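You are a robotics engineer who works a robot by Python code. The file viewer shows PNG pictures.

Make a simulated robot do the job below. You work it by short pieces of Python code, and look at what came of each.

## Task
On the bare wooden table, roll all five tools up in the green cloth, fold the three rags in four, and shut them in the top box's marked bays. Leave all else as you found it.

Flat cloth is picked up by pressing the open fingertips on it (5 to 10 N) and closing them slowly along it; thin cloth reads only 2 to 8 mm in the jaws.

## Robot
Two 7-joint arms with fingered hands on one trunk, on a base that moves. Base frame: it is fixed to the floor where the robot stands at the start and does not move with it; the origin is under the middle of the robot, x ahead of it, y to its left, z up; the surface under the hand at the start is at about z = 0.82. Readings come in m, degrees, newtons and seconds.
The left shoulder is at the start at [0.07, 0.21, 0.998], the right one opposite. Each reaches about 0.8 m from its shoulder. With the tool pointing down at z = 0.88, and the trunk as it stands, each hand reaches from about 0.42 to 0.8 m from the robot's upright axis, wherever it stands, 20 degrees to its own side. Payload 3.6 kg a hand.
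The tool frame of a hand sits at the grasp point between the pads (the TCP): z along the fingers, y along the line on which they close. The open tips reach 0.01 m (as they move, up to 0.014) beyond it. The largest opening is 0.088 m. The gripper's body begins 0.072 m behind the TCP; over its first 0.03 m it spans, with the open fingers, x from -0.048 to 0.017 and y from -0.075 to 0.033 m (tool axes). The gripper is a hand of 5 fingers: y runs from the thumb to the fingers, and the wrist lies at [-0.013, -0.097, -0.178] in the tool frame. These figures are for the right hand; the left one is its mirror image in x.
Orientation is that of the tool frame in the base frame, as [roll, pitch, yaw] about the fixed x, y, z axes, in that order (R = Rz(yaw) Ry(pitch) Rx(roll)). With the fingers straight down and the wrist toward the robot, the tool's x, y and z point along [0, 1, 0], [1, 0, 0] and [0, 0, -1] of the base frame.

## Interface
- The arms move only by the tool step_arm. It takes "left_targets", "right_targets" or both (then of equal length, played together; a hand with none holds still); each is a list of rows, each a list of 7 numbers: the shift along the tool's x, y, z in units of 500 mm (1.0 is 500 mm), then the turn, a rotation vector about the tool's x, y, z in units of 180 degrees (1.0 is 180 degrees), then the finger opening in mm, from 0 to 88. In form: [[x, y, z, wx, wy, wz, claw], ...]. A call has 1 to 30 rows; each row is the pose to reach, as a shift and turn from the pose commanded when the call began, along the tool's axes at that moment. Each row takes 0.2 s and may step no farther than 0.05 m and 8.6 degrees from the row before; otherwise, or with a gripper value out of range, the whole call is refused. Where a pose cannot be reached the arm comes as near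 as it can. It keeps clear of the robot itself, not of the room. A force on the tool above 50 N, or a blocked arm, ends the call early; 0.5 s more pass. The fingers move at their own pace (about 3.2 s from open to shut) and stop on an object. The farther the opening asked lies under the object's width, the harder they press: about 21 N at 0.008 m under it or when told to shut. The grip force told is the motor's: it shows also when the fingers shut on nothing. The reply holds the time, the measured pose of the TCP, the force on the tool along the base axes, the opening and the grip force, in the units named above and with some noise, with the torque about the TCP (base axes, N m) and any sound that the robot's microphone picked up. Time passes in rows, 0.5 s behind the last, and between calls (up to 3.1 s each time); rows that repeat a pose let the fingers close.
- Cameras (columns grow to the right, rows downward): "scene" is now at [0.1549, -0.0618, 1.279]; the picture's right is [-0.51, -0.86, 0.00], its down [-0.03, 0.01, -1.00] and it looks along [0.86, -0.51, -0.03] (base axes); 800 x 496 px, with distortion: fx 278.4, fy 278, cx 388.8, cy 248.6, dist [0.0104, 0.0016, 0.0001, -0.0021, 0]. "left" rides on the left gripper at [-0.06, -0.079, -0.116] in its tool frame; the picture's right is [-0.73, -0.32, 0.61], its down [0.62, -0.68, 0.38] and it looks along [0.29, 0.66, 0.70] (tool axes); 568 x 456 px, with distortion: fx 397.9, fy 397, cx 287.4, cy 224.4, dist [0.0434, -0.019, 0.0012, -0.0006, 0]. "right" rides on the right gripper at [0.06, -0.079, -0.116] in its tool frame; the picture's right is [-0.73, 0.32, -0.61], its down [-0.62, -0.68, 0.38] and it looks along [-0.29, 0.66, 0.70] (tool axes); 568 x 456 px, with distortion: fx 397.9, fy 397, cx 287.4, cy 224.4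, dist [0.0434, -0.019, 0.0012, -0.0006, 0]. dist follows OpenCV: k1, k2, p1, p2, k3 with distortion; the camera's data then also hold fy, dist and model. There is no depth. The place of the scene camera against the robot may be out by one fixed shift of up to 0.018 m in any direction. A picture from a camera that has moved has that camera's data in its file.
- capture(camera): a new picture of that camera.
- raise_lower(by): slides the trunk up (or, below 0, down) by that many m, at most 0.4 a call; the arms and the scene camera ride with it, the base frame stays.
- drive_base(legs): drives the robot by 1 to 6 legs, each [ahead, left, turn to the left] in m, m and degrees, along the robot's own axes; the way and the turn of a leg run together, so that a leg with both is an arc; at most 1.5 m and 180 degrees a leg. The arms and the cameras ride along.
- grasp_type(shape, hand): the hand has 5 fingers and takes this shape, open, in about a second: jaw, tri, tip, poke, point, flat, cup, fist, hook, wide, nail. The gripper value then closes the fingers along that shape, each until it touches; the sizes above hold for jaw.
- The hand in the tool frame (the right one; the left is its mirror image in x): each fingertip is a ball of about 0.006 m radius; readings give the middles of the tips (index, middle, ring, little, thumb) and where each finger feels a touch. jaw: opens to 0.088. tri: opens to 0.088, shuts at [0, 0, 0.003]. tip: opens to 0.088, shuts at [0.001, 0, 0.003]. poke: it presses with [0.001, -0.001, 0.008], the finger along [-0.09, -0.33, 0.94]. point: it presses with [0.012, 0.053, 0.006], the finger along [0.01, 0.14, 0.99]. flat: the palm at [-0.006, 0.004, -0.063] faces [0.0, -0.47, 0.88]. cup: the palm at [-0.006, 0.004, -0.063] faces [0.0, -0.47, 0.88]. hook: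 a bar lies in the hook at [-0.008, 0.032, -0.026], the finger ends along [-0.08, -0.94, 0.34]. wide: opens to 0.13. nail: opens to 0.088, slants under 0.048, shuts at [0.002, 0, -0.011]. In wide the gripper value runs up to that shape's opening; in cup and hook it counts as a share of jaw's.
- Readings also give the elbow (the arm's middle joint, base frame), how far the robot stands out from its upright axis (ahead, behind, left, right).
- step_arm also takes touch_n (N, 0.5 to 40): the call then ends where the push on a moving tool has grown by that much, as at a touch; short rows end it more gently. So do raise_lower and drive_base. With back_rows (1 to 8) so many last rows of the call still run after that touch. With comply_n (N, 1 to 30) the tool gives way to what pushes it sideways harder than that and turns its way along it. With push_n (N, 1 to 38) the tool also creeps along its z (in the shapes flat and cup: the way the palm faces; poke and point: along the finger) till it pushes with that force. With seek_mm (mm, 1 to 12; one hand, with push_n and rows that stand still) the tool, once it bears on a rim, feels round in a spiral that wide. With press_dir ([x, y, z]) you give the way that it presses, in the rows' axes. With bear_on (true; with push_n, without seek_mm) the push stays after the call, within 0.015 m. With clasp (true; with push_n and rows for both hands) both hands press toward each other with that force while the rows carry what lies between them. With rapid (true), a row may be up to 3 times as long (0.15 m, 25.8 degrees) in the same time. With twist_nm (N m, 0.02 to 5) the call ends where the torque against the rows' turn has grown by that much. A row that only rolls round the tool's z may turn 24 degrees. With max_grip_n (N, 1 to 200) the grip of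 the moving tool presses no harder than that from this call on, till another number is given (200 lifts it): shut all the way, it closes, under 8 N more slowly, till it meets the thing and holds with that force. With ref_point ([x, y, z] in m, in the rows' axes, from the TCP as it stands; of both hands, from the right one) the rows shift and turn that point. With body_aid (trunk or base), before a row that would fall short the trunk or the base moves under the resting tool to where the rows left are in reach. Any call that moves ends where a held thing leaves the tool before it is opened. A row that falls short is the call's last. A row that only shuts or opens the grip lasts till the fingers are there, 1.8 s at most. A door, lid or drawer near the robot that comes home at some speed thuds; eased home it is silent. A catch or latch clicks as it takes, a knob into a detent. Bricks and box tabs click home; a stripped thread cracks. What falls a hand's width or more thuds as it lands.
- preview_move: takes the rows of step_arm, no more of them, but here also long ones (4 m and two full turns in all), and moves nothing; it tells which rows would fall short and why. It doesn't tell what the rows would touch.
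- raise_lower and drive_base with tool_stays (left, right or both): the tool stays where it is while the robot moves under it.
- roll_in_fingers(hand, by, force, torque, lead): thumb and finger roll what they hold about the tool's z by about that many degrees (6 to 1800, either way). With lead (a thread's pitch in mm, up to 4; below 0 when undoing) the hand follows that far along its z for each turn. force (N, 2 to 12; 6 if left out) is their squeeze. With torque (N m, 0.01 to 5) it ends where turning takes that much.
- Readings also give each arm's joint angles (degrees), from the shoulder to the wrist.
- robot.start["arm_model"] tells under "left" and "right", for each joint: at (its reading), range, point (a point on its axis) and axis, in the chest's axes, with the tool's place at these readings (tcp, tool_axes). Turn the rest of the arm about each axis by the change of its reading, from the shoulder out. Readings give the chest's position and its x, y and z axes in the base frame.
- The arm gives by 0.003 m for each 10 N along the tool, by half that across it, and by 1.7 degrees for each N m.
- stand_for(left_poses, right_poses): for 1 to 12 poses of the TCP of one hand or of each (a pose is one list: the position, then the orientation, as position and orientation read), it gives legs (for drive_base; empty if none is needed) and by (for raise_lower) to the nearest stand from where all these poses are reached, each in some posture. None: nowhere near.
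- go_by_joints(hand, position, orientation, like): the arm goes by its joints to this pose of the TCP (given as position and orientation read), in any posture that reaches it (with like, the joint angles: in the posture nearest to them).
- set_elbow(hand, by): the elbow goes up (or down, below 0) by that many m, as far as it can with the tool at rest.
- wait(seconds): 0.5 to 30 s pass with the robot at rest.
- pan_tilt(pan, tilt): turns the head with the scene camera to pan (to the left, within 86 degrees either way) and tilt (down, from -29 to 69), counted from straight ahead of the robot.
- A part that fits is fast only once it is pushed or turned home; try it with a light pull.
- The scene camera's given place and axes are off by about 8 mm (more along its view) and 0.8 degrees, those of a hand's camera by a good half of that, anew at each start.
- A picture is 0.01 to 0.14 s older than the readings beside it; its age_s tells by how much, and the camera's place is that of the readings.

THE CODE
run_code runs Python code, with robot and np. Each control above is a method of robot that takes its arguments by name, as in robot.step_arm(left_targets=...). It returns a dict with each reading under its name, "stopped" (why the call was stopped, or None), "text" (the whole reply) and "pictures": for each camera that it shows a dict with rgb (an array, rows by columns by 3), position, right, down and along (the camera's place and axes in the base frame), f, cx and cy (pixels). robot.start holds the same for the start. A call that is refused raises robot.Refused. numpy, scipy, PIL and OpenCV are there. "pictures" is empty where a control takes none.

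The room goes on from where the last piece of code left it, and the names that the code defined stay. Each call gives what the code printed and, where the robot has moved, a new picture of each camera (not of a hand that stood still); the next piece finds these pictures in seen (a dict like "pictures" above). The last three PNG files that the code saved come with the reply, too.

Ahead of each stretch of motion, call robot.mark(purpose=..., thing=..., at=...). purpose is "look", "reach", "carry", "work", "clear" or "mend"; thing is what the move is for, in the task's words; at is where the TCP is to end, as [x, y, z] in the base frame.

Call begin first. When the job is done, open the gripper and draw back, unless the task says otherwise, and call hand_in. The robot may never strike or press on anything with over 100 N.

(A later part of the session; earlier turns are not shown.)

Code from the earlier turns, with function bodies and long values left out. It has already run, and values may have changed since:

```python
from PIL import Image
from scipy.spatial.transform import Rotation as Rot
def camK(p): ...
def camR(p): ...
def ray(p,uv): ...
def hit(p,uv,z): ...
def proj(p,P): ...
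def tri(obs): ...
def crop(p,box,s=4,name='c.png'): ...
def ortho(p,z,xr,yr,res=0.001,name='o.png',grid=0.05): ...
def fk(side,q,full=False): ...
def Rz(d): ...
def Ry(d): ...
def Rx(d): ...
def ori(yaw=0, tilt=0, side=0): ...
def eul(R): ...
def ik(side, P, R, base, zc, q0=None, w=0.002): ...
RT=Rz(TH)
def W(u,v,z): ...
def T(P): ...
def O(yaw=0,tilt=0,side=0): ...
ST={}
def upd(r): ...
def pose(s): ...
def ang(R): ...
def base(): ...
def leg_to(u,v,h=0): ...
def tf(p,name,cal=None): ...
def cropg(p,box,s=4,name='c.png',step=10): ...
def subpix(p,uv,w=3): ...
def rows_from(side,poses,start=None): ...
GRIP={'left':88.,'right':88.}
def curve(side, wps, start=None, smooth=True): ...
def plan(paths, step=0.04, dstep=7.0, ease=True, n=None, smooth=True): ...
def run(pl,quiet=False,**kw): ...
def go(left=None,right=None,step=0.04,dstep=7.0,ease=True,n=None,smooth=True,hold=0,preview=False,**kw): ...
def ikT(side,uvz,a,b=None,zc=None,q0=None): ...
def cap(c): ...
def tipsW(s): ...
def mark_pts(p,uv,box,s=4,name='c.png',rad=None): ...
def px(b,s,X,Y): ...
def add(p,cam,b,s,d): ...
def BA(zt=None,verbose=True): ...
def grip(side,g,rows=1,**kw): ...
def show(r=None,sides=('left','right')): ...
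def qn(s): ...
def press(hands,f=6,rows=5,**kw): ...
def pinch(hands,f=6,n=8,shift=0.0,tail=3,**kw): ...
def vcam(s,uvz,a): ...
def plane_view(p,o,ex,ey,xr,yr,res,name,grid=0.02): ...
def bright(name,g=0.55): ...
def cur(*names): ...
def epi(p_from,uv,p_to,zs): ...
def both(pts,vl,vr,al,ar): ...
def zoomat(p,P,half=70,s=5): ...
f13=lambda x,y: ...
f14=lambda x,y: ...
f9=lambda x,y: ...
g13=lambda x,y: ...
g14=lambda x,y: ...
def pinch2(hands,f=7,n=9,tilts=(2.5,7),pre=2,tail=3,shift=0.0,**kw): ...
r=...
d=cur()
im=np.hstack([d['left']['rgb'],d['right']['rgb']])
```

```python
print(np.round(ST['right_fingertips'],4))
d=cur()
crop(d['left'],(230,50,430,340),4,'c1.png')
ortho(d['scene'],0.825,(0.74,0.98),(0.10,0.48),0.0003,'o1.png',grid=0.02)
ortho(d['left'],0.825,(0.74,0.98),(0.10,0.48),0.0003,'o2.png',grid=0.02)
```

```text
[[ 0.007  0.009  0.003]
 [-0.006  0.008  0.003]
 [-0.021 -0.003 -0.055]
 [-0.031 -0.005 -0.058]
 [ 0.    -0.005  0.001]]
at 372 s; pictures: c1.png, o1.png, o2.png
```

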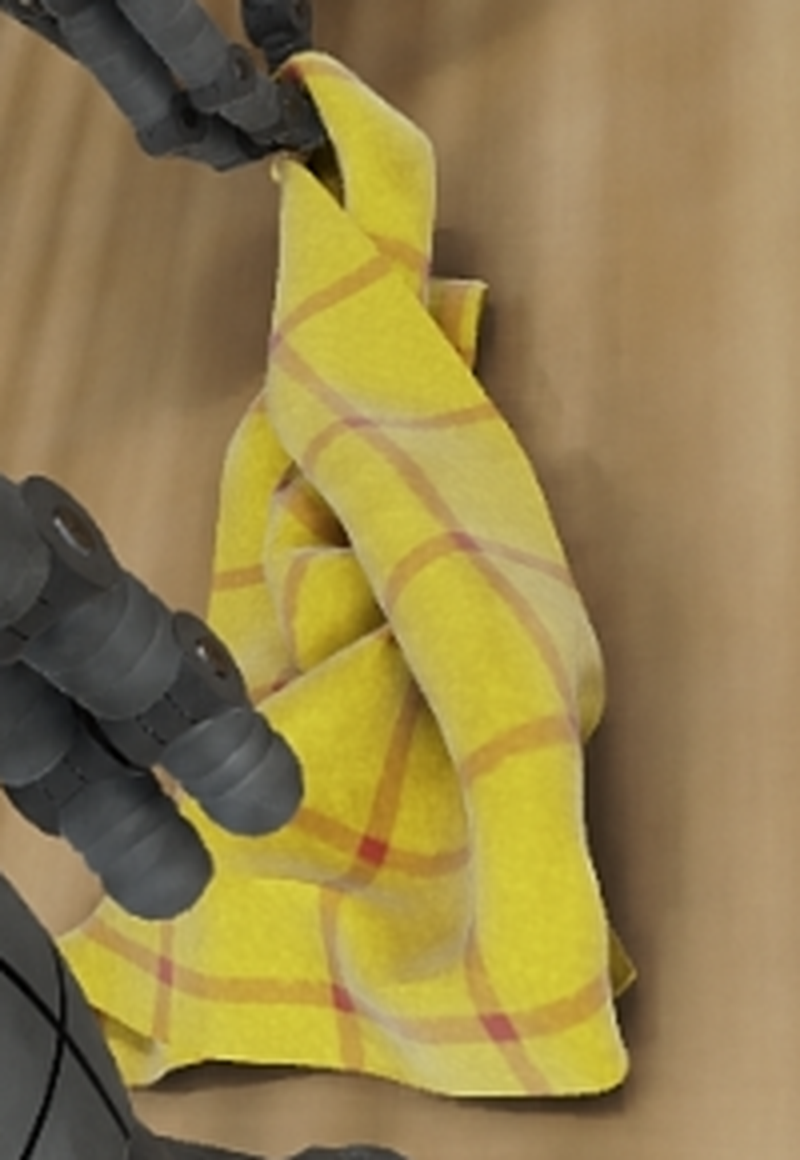

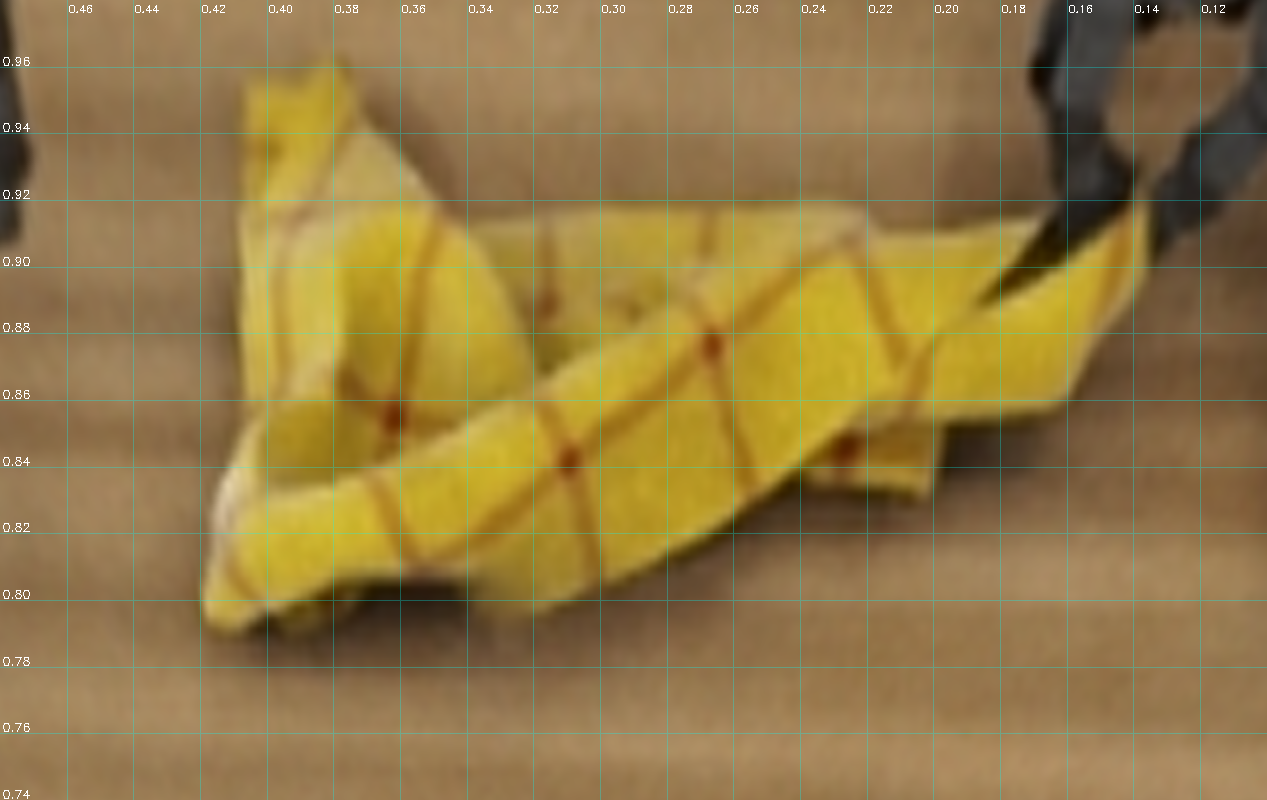

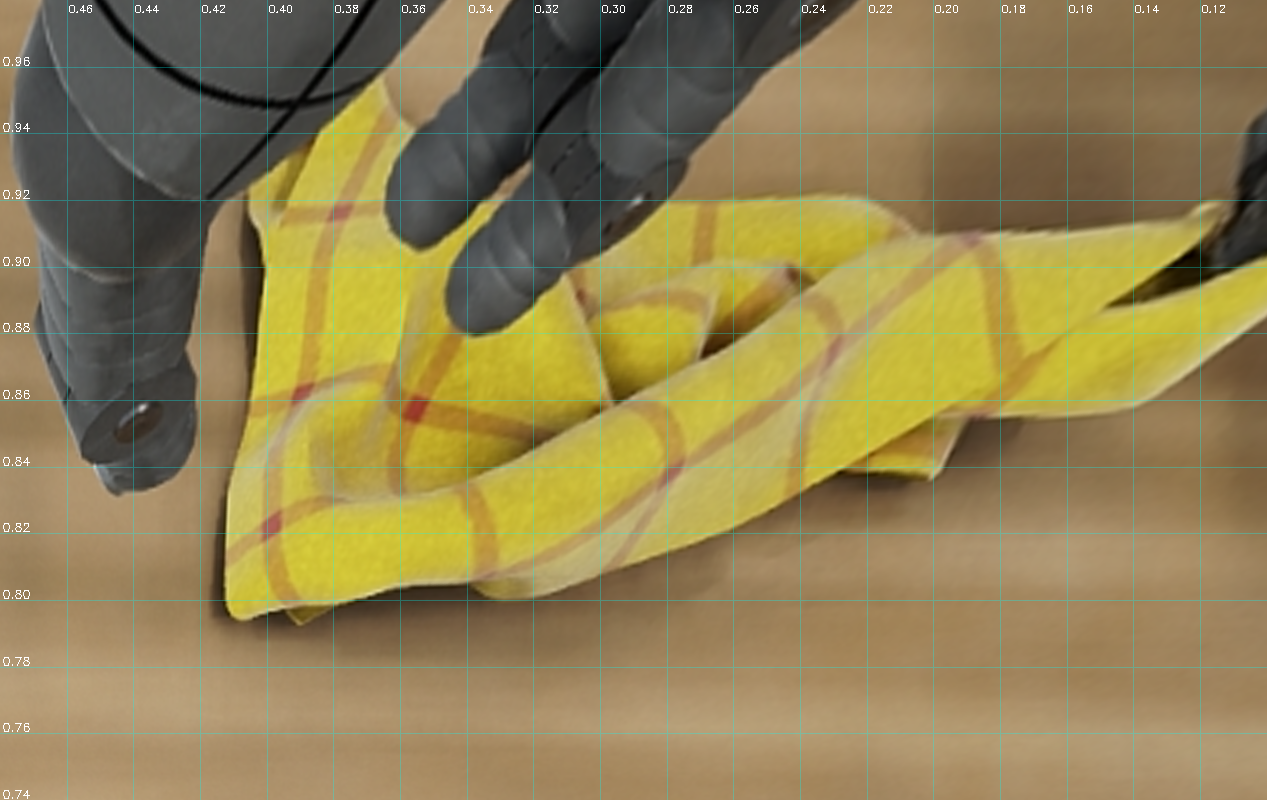

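```python
robot.mark(purpose='work',thing='yellow rag: lift its corner to open it',at=W(0.865,0.185,0.995).tolist())
r=go(right=[((0.868,0.158,0.93),(74,3,-2),0),((0.865,0.185,0.995),(74,3,-2),0)],step=0.025,max_grip_n=14)
d=cur()
im=np.hstack([d['left']['rgb'],d['right']['rgb']]); Image.fromarray(im).resize((1704,684),Image.LANCZOS).save('h.png')
crop(d['scene'],(280,110,500,280),5,'c.png')
```

```text
right uvz [0.8646, 0.1857, 0.994] ang [73.9  2.9 -1.9] w 0.0048 g 6.3 F [0.2, 0.2, -0.9] q [100, 33, -108, 69, -48, 52, 127]
at 374 s; pictures: scene, right, h.png, c.png
```

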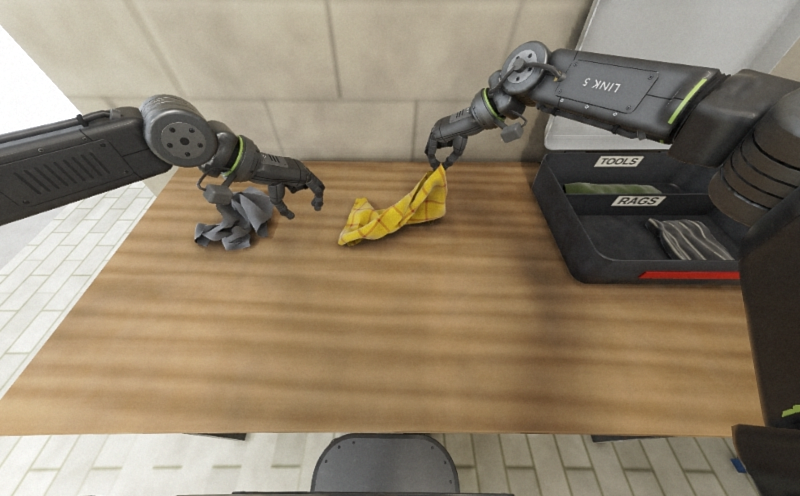

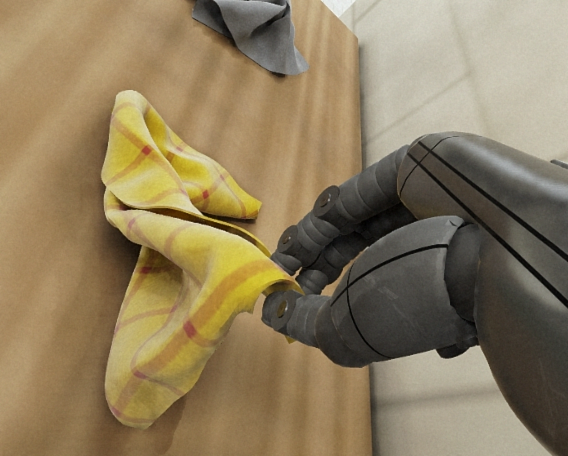

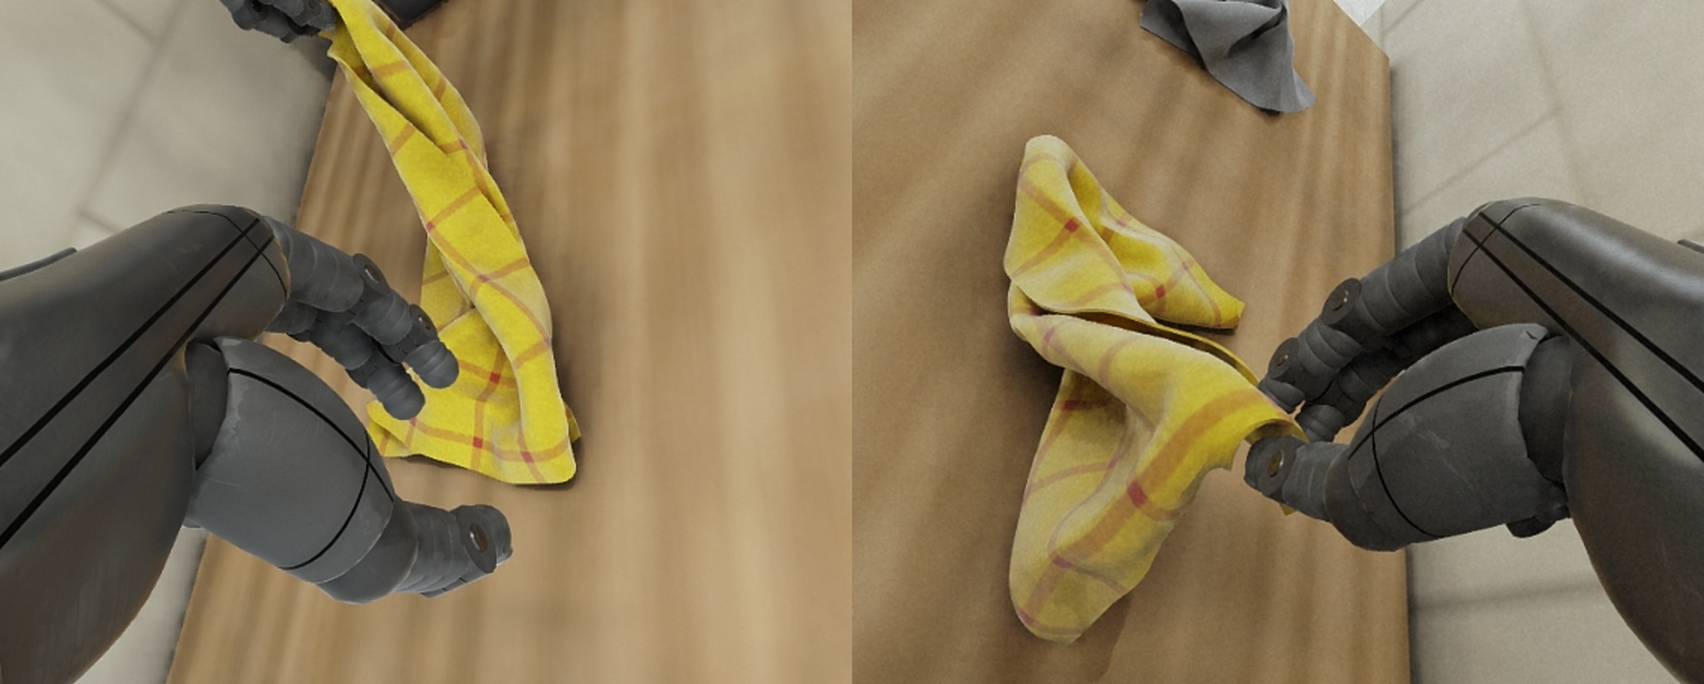

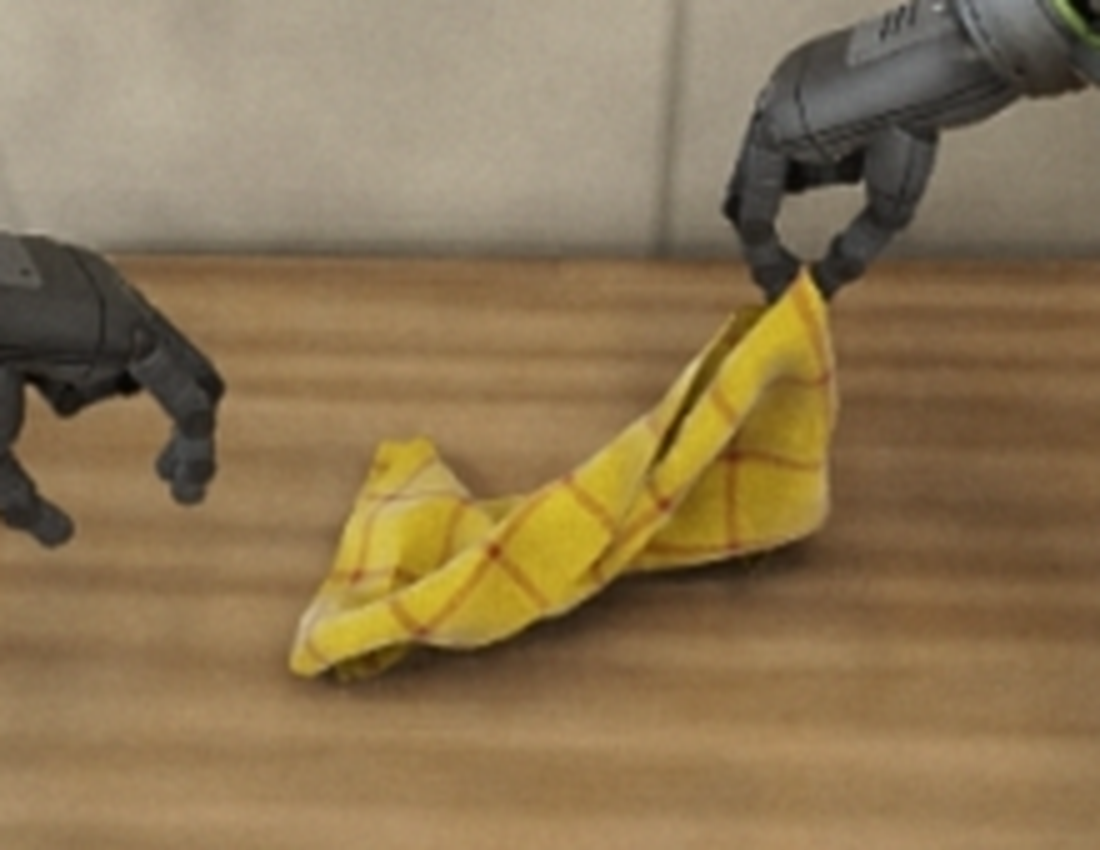

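```python
robot.mark(purpose='work',thing='yellow rag: lift its corner to open it',at=W(0.87,0.235,1.085).tolist())
r=go(right=[((0.87,0.235,1.085),(74,3,-4),0)],step=0.025)
d=cur()
im=np.hstack([d['left']['rgb'],d['right']['rgb']]); Image.fromarray(im).resize((1704,684),Image.LANCZOS).save('h.png')
crop(d['scene'],(280,90,500,270),5,'c.png')
```

```text
right uvz [0.8696, 0.2353, 1.0852] ang [74.   2.9 -4.2] w 0.0048 g 6.6 F [0.0, -0.2, -1.0] q [109, 26, -106, 65, -48, 57, 134]
at 378 s; pictures: scene, right, h.png, c.png
```

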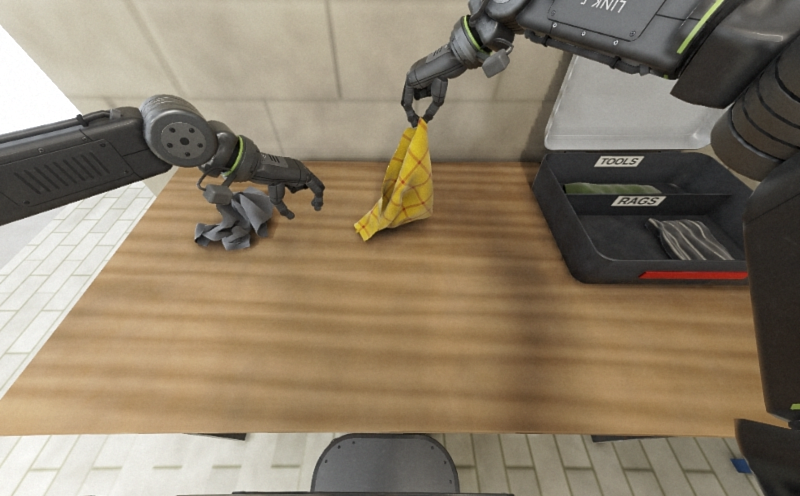

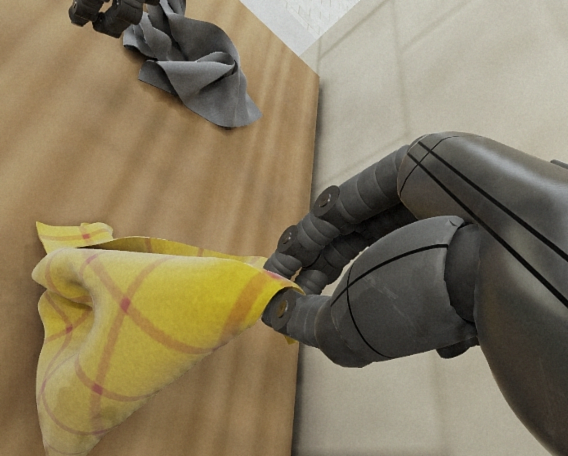

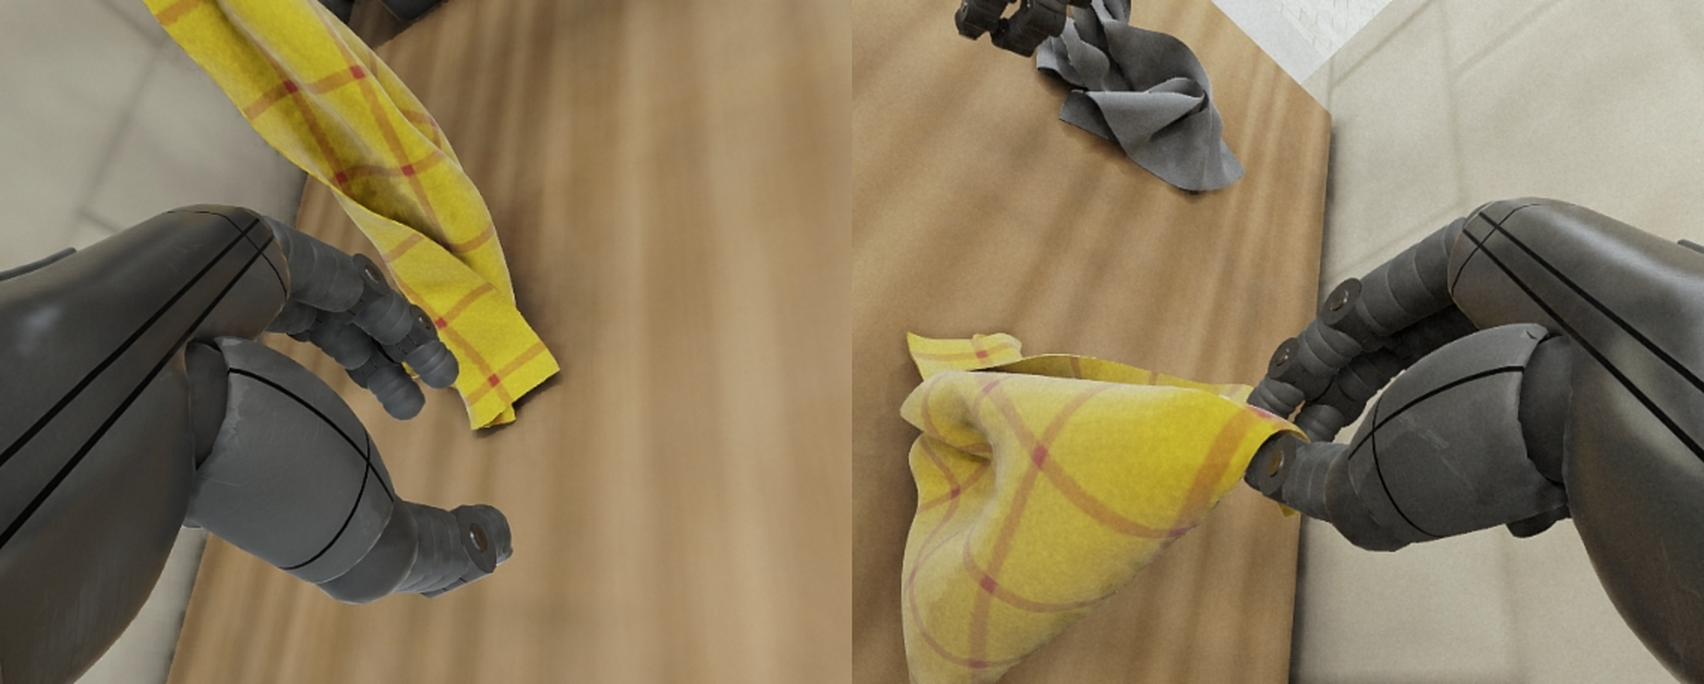

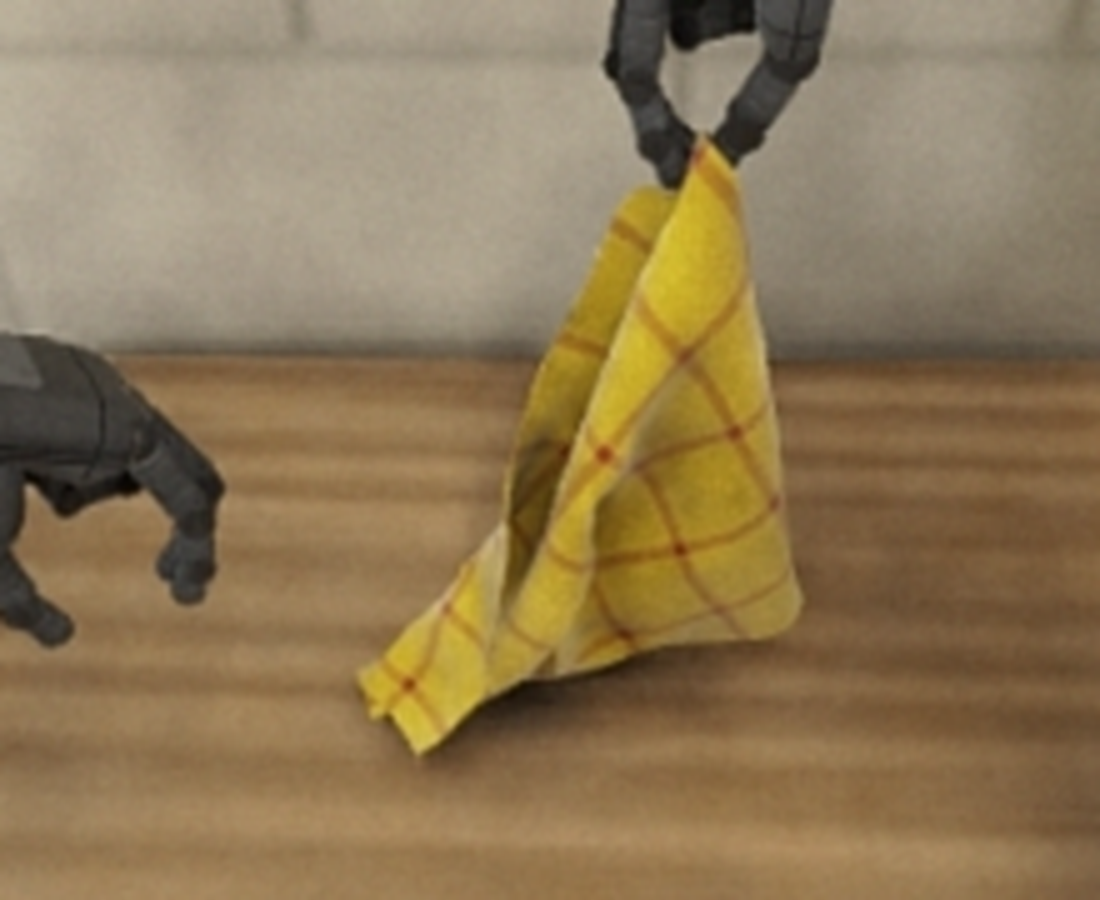

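```python
sc=lambda x,y:(280+x/5-.5,90+y/5-.5); lf=lambda x,y:(x/1.5-.3,y/1.5-.3); rt=lambda x,y:((x-852)/1.5-.3,y/1.5-.3)
S,L,R_=d['scene'],d['left'],d['right']
print('A',tri([(S,sc(422,757)),(L,lf(561,370)),(R_,rt(906,333))]))
print('cross1',tri([(S,sc(408,684)),(L,lf(493,380)),(R_,rt(982,354))]))
print('edge st1',tri([(S,sc(445,735)),(L,lf(543,343)),(R_,rt(912,350))]))
print('cross2',tri([(S,sc(447,608)),(L,lf(441,323))]))
print('edge st2',tri([(S,sc(487,650)),(L,lf(493,285))]))
print('bend',tri([(S,sc(357,677)),(L,lf(472,429))]))
print('mid edge',tri([(S,sc(487,695)),(L,lf(517,305))]))
crop(L,(240,120,400,300),6,'c1.png'); crop(R_,(10,190,170,300),7,'c2.png')
```

```text
A (array([0.8  , 0.352, 0.83 ]), [[1.0, -0.0], [3.5, -0.1], [4.7, -1.8]])
cross1 (array([0.839, 0.357, 0.838]), [[2.4, 0.1], [3.1, 2.0], [4.6, -4.2]])
edge st1 (array([0.806, 0.34 , 0.84 ]), [[1.5, -0.2], [3.7, 0.7], [4.8, -2.7]])
cross2 (array([0.842, 0.341, 0.888]), [[0.0, -0.4], [1.1, 0.3]])
edge st2 (array([0.816, 0.323, 0.884]), [[-0.1, 0.7], [-1.9, -0.5]])
bend (array([0.845, 0.386, 0.843]), [[0.3, -1.8], [5.1, 1.6]])
mid edge (array([0.814, 0.323, 0.859]), [[0.1, -0.3], [0.9, 0.3]])
at 378 s; pictures: c1.png, c2.png
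```

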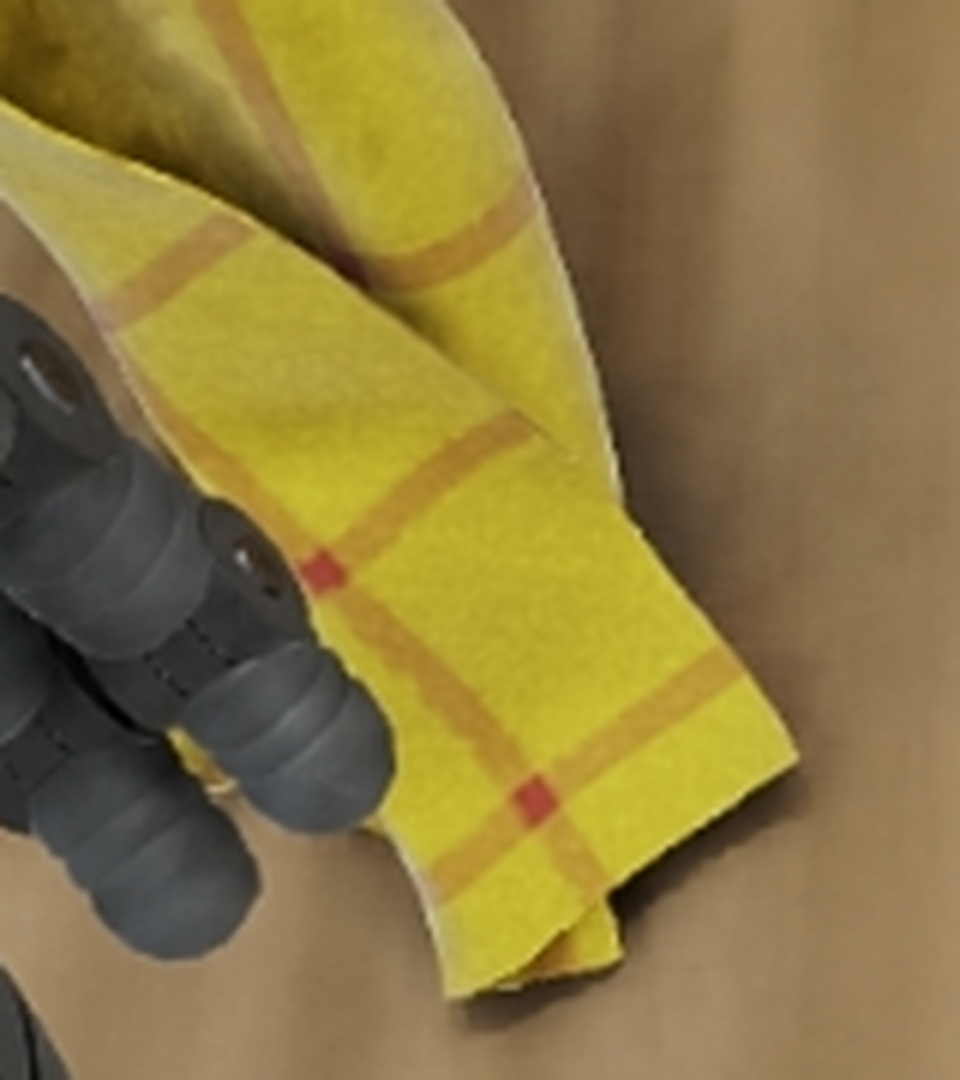

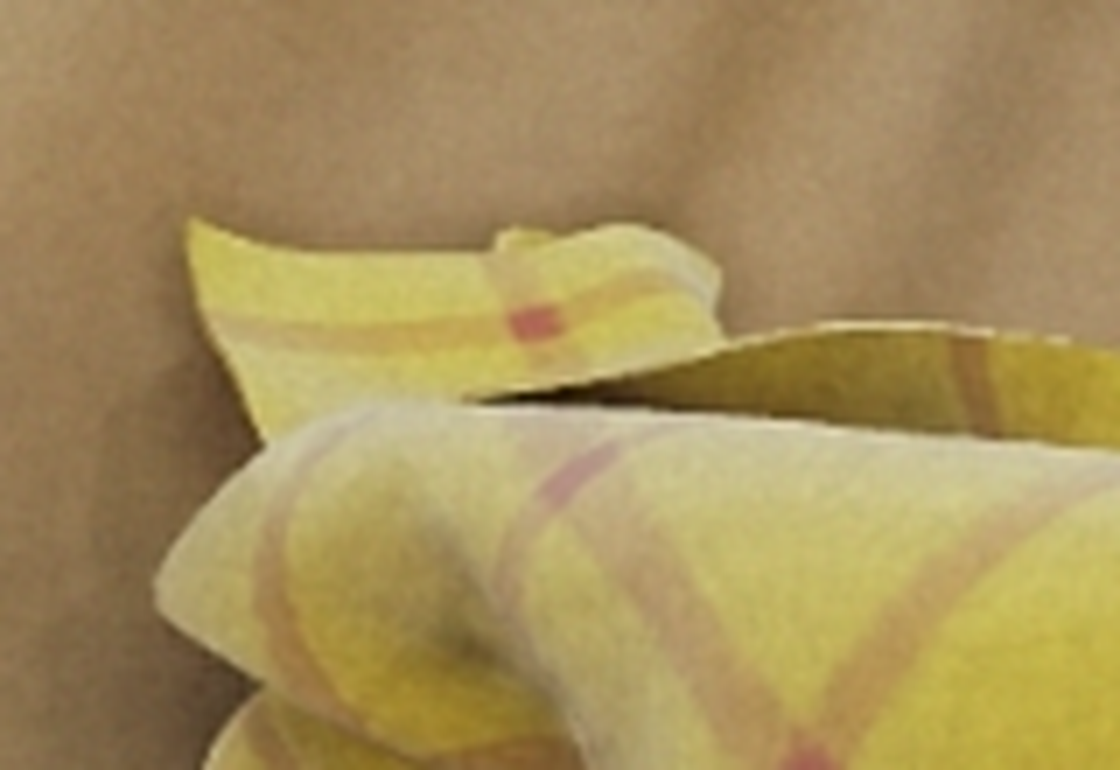

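```python
robot.mark(purpose='reach',thing='yellow rag, second corner',at=W(0.80,0.385,0.885).tolist())
r=go(left=[((0.785,0.415,0.925),(-58,2,0),30),((0.795,0.39,0.885),(-58,1,0),30)],right=[((0.876,0.222,1.057),(74,3,-4),0),((0.884,0.205,1.035),(74,3,-5),0)],step=0.025)
d=cur()
im=np.hstack([d['left']['rgb'],d['right']['rgb']]); Image.fromarray(im).resize((1704,684),Image.LANCZOS).save('h.png')
crop(d['scene'],(280,110,500,280),5,'c.png')
ortho(d['left'],0.824,(0.76,0.90),(0.26,0.42),0.0002,'o1.png',grid=0.02)
```

```text
left uvz [0.7945, 0.3899, 0.8851] ang [-58.1   1.1  -0.1] w 0.0308 g 0.0 F [0.3, 0.4, 0.4] q [81, 42, -96, 95, 86, -41, -6]
right uvz [0.8837, 0.2046, 1.0351] ang [74.   2.9 -5.1] w 0.0048 g 6.1 F [-0.2, -0.1, -0.6] q [103, 28, -106, 64, -48, 55, 128]
at 380 s; pictures: scene, right, left, h.png, c.png, o1.png
```

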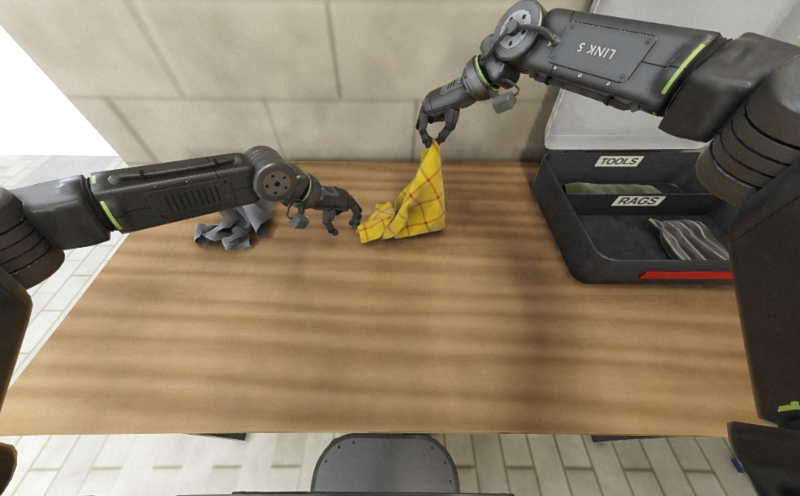

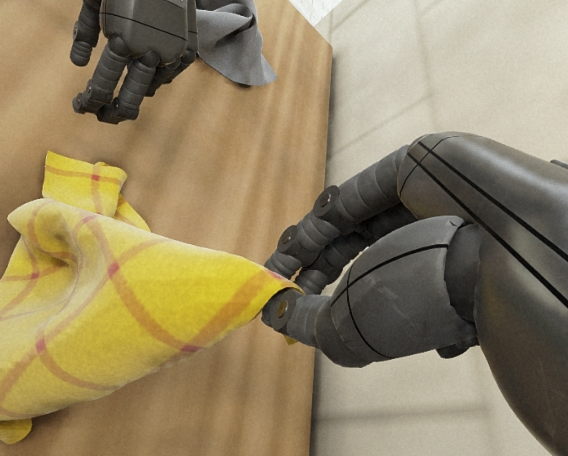

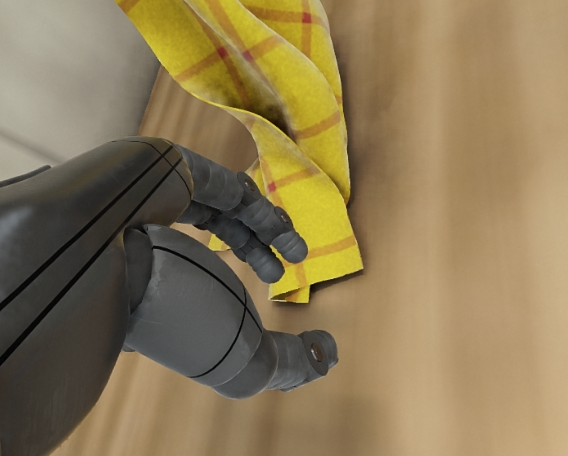

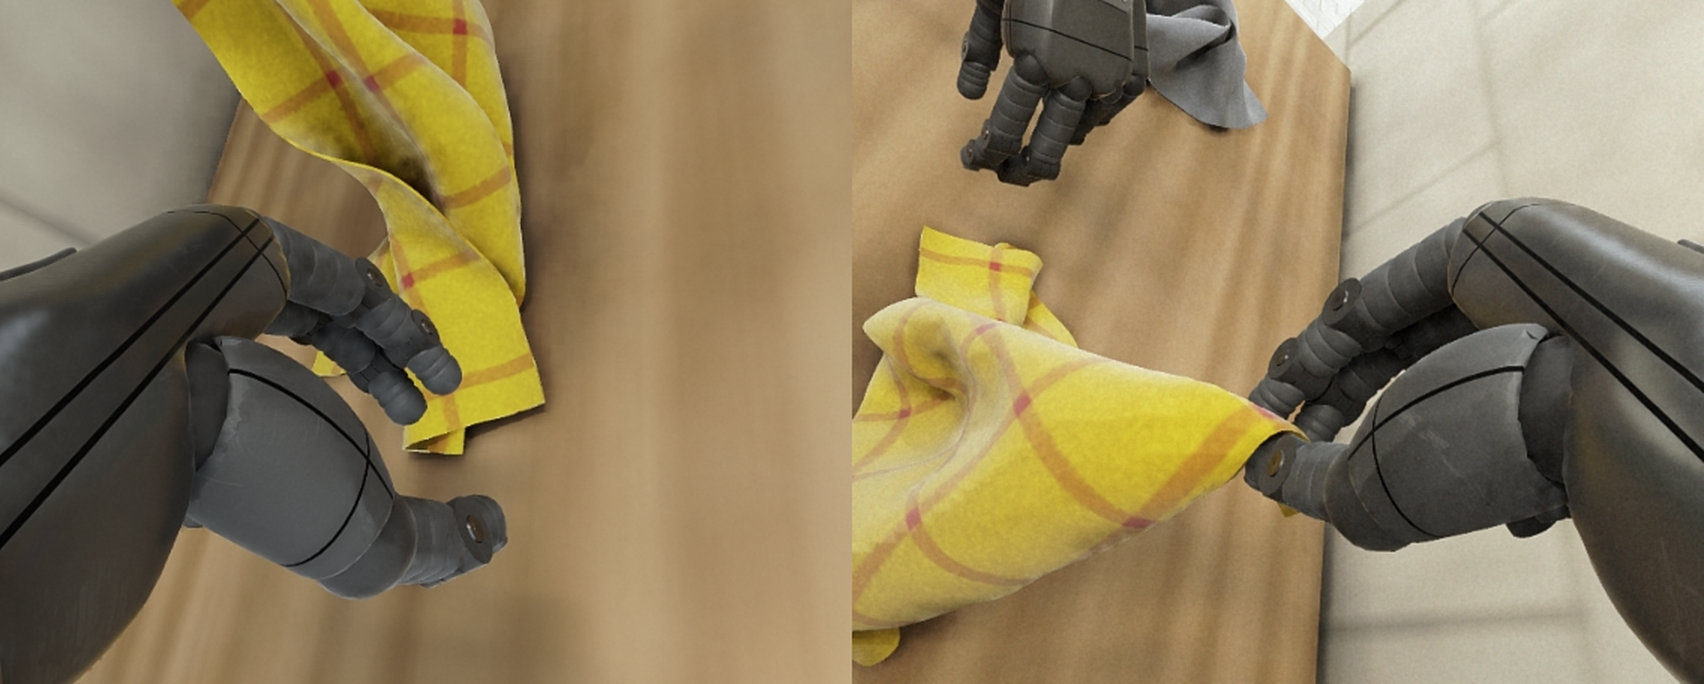

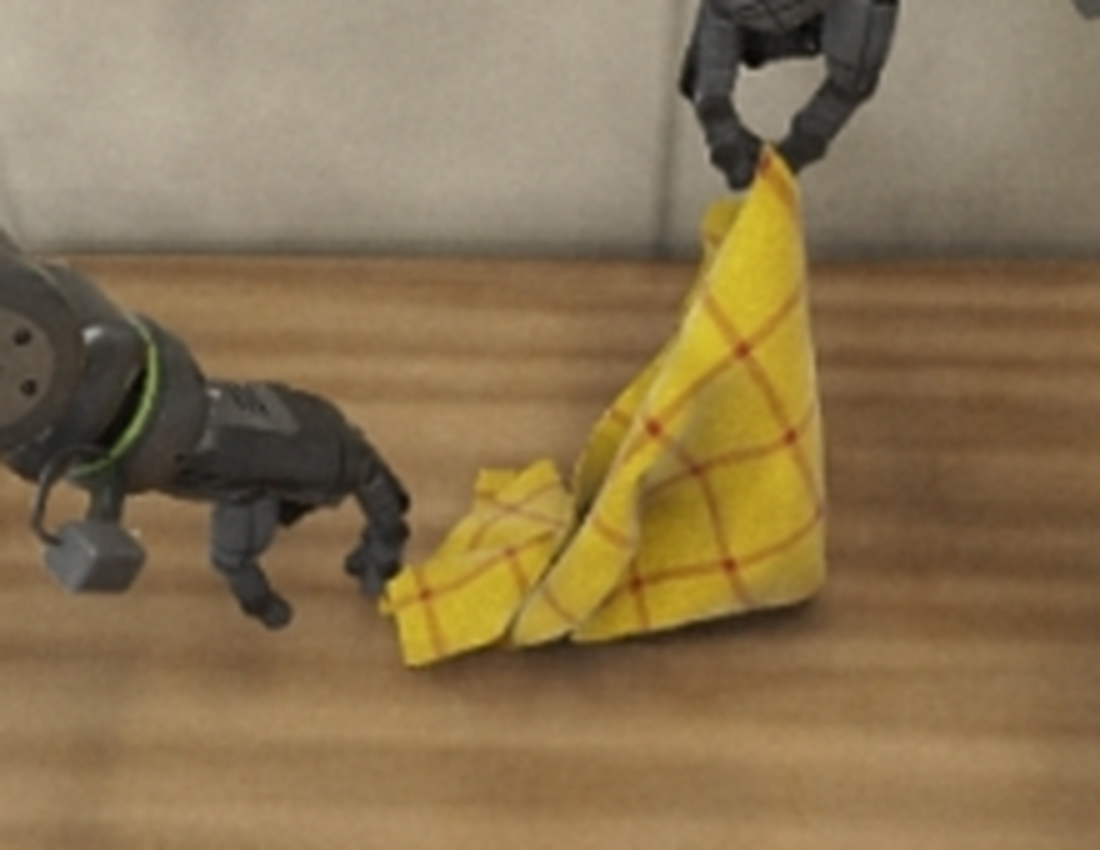

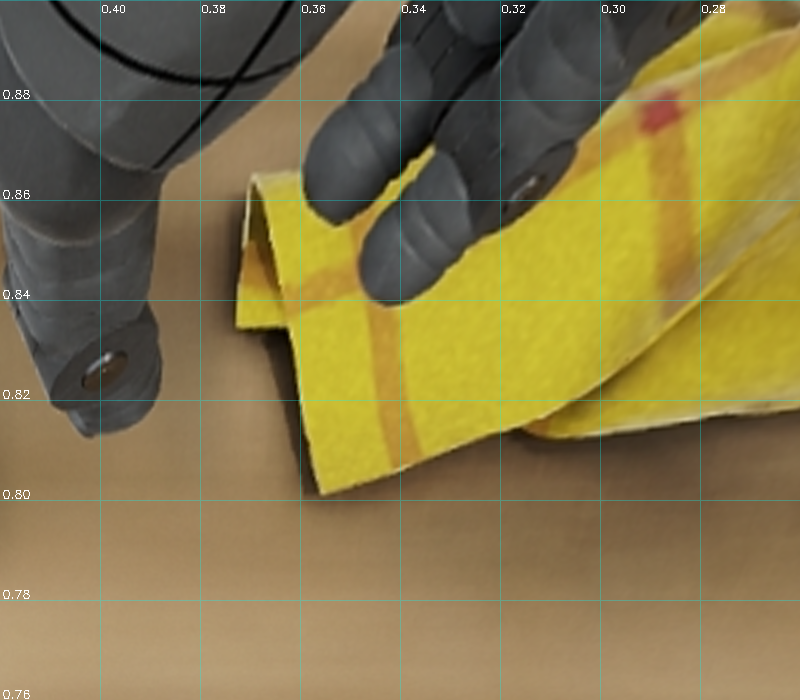

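```python
robot.mark(purpose='reach',thing='yellow rag, second corner',at=W(0.822,0.333,0.83).tolist())
r=go(left=[((0.816,0.347,0.868),(-68,3,0),28),((0.8215,0.334,0.845),(-72,3.5,0),28),((0.8215,0.333,0.833),(-72,3.5,0),28)],step=0.025)
r=press(['left'],7,3)
print(np.round([T(x) for x in tipsW('left')],4)[[0,1,4]])
d=cur()
im=np.hstack([d['left']['rgb'],d['right']['rgb']]); Image.fromarray(im).resize((1704,684),Image.LANCZOS).save('h.png')
```

```text
left uvz [0.8215, 0.3329, 0.833] ang [-71.9   3.4   0. ] w 0.0291 g 0.0 F [0.2, -0.1, 2.1] q [72, 28, -90, 74, 100, -42, -37]
left uvz [0.8221, 0.3325, 0.8318] ang [-71.9   3.3   0. ] w 0.0298 g 0.1 F [-0.4, 0.3, 5.0] q [72, 28, -90, 74, 100, -42, -37]
   {'left_mean force': [-0.1, 0.08, 2.99]}
[[0.822 0.311 0.83 ]
 [0.835 0.315 0.83 ]
 [0.816 0.353 0.829]]
at 383 s; pictures: scene, left, h.png
```

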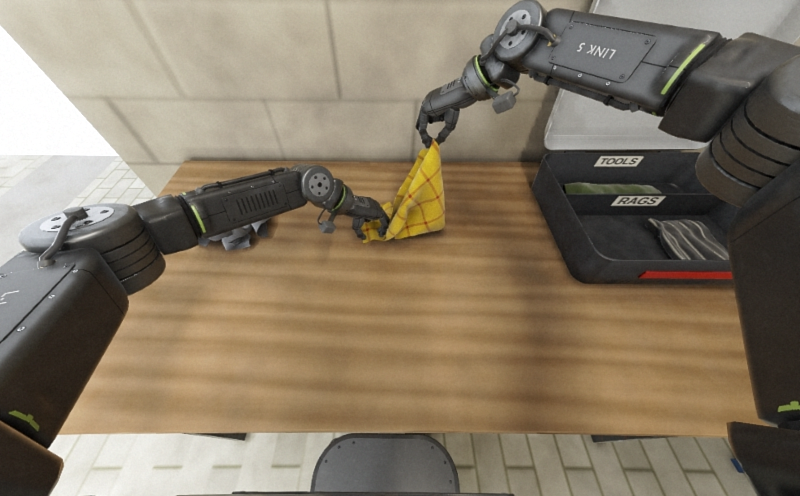

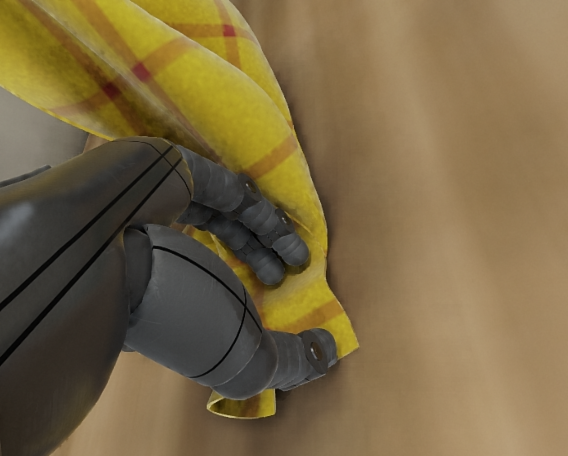

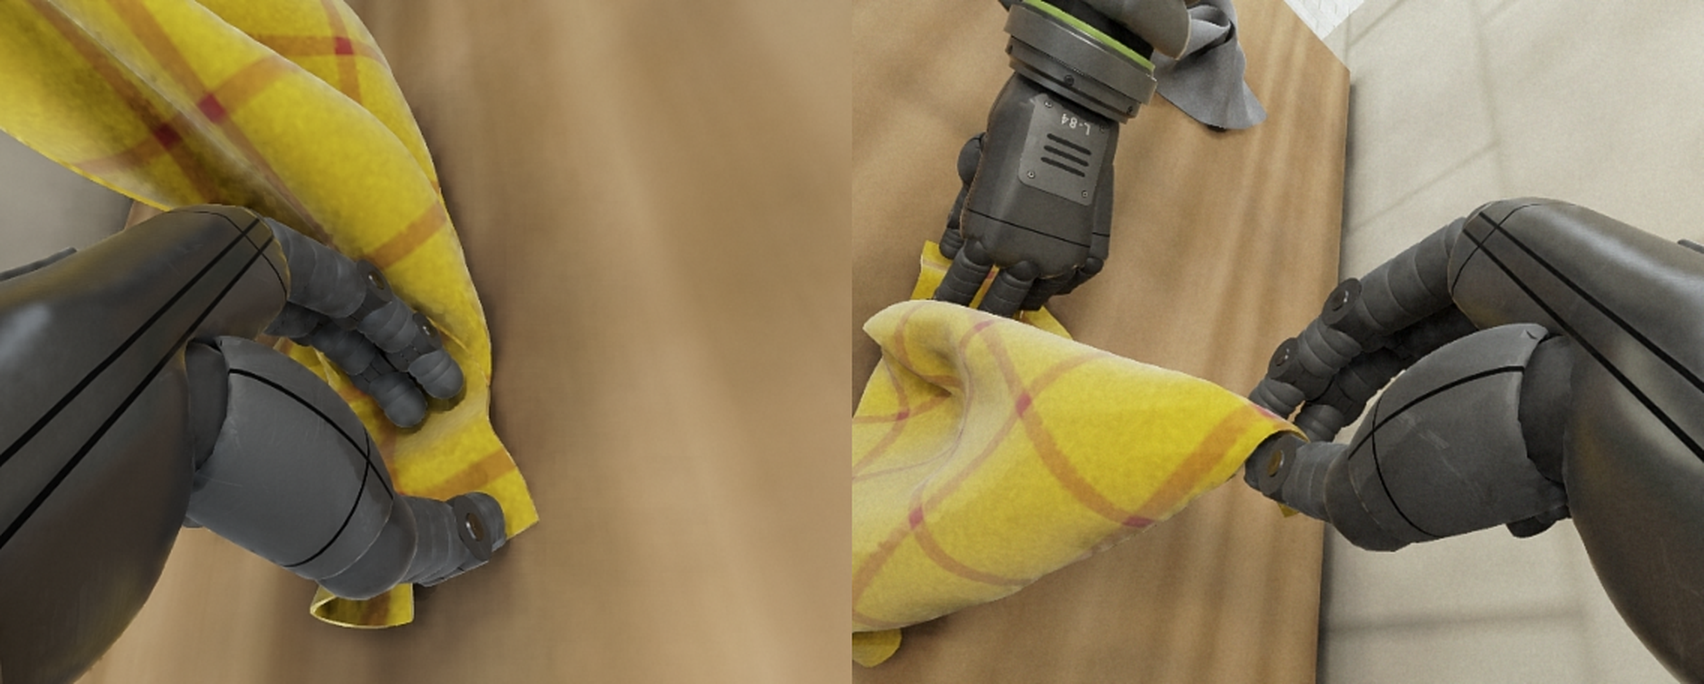

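```python
print(hit(d['left'],[(359,347),(338,358)],0.824))
def pinch3(s,sched,f=7,**kw):
    # sched: list of (opening, shift along y in m, tilt)
    P,R=pose(s); y,t,sd=ang(R); rows=[]
    yh=R.T@(RT@np.array([np.cos(np.radians(y)),np.sin(np.radians(y)),0]))
    for g,sh,tt in sched:
        rv=Rot.from_matrix(R.T@O(y,tt,sd)).as_rotvec()/np.pi
        rows.append([*(yh*sh/0.5).tolist(),*rv.tolist(),float(g)])
    GRIP[s]=sched[-1][0]
    r=upd(robot.step_arm(**{s+'_targets':rows},push_n=f,**kw)); show(r,[s]); print(np.round([T(x) for x in tipsW(s)],4)[[0,1,4]]); return r
robot.mark(purpose='work',thing='yellow rag: pinch the second corner',at=W(0.824,0.326,0.83).tolist())
r=pinch3('left',[(24,0.002,4),(24,0.003,6.5),(24,0.003,8),(21,0.004,8),(18,0.005,8.5),(15,0.006,9),(12,0.007,10),(9,0.008,11),(6,0.008,11),(3,0.008,11),(0,0.008,11),(0,0.008,11),(0,0.008,11)],7,max_grip_n=14)
d=cur()
im=np.hstack([d['left']['rgb'],d['right']['rgb']]); Image.fromarray(im).resize((1704,684),Image.LANCZOS).save('h.png')
```

```text
[[0.802 0.352 0.824]
 [0.811 0.354 0.824]]
left uvz [0.825, 0.3251, 0.8294] ang [-71.7  11.    0. ] w 0.0088 g 13.8 F [-0.3, 2.3, 7.6] q [66, 29, -84, 73, 104, -38, -45]
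   {'left_mean force': [0.08, 1.75, 6.2]}
[[0.82  0.315 0.829]
 [0.835 0.321 0.829]
 [0.824 0.328 0.828]]
at 386 s; pictures: scene, left, h.png
```

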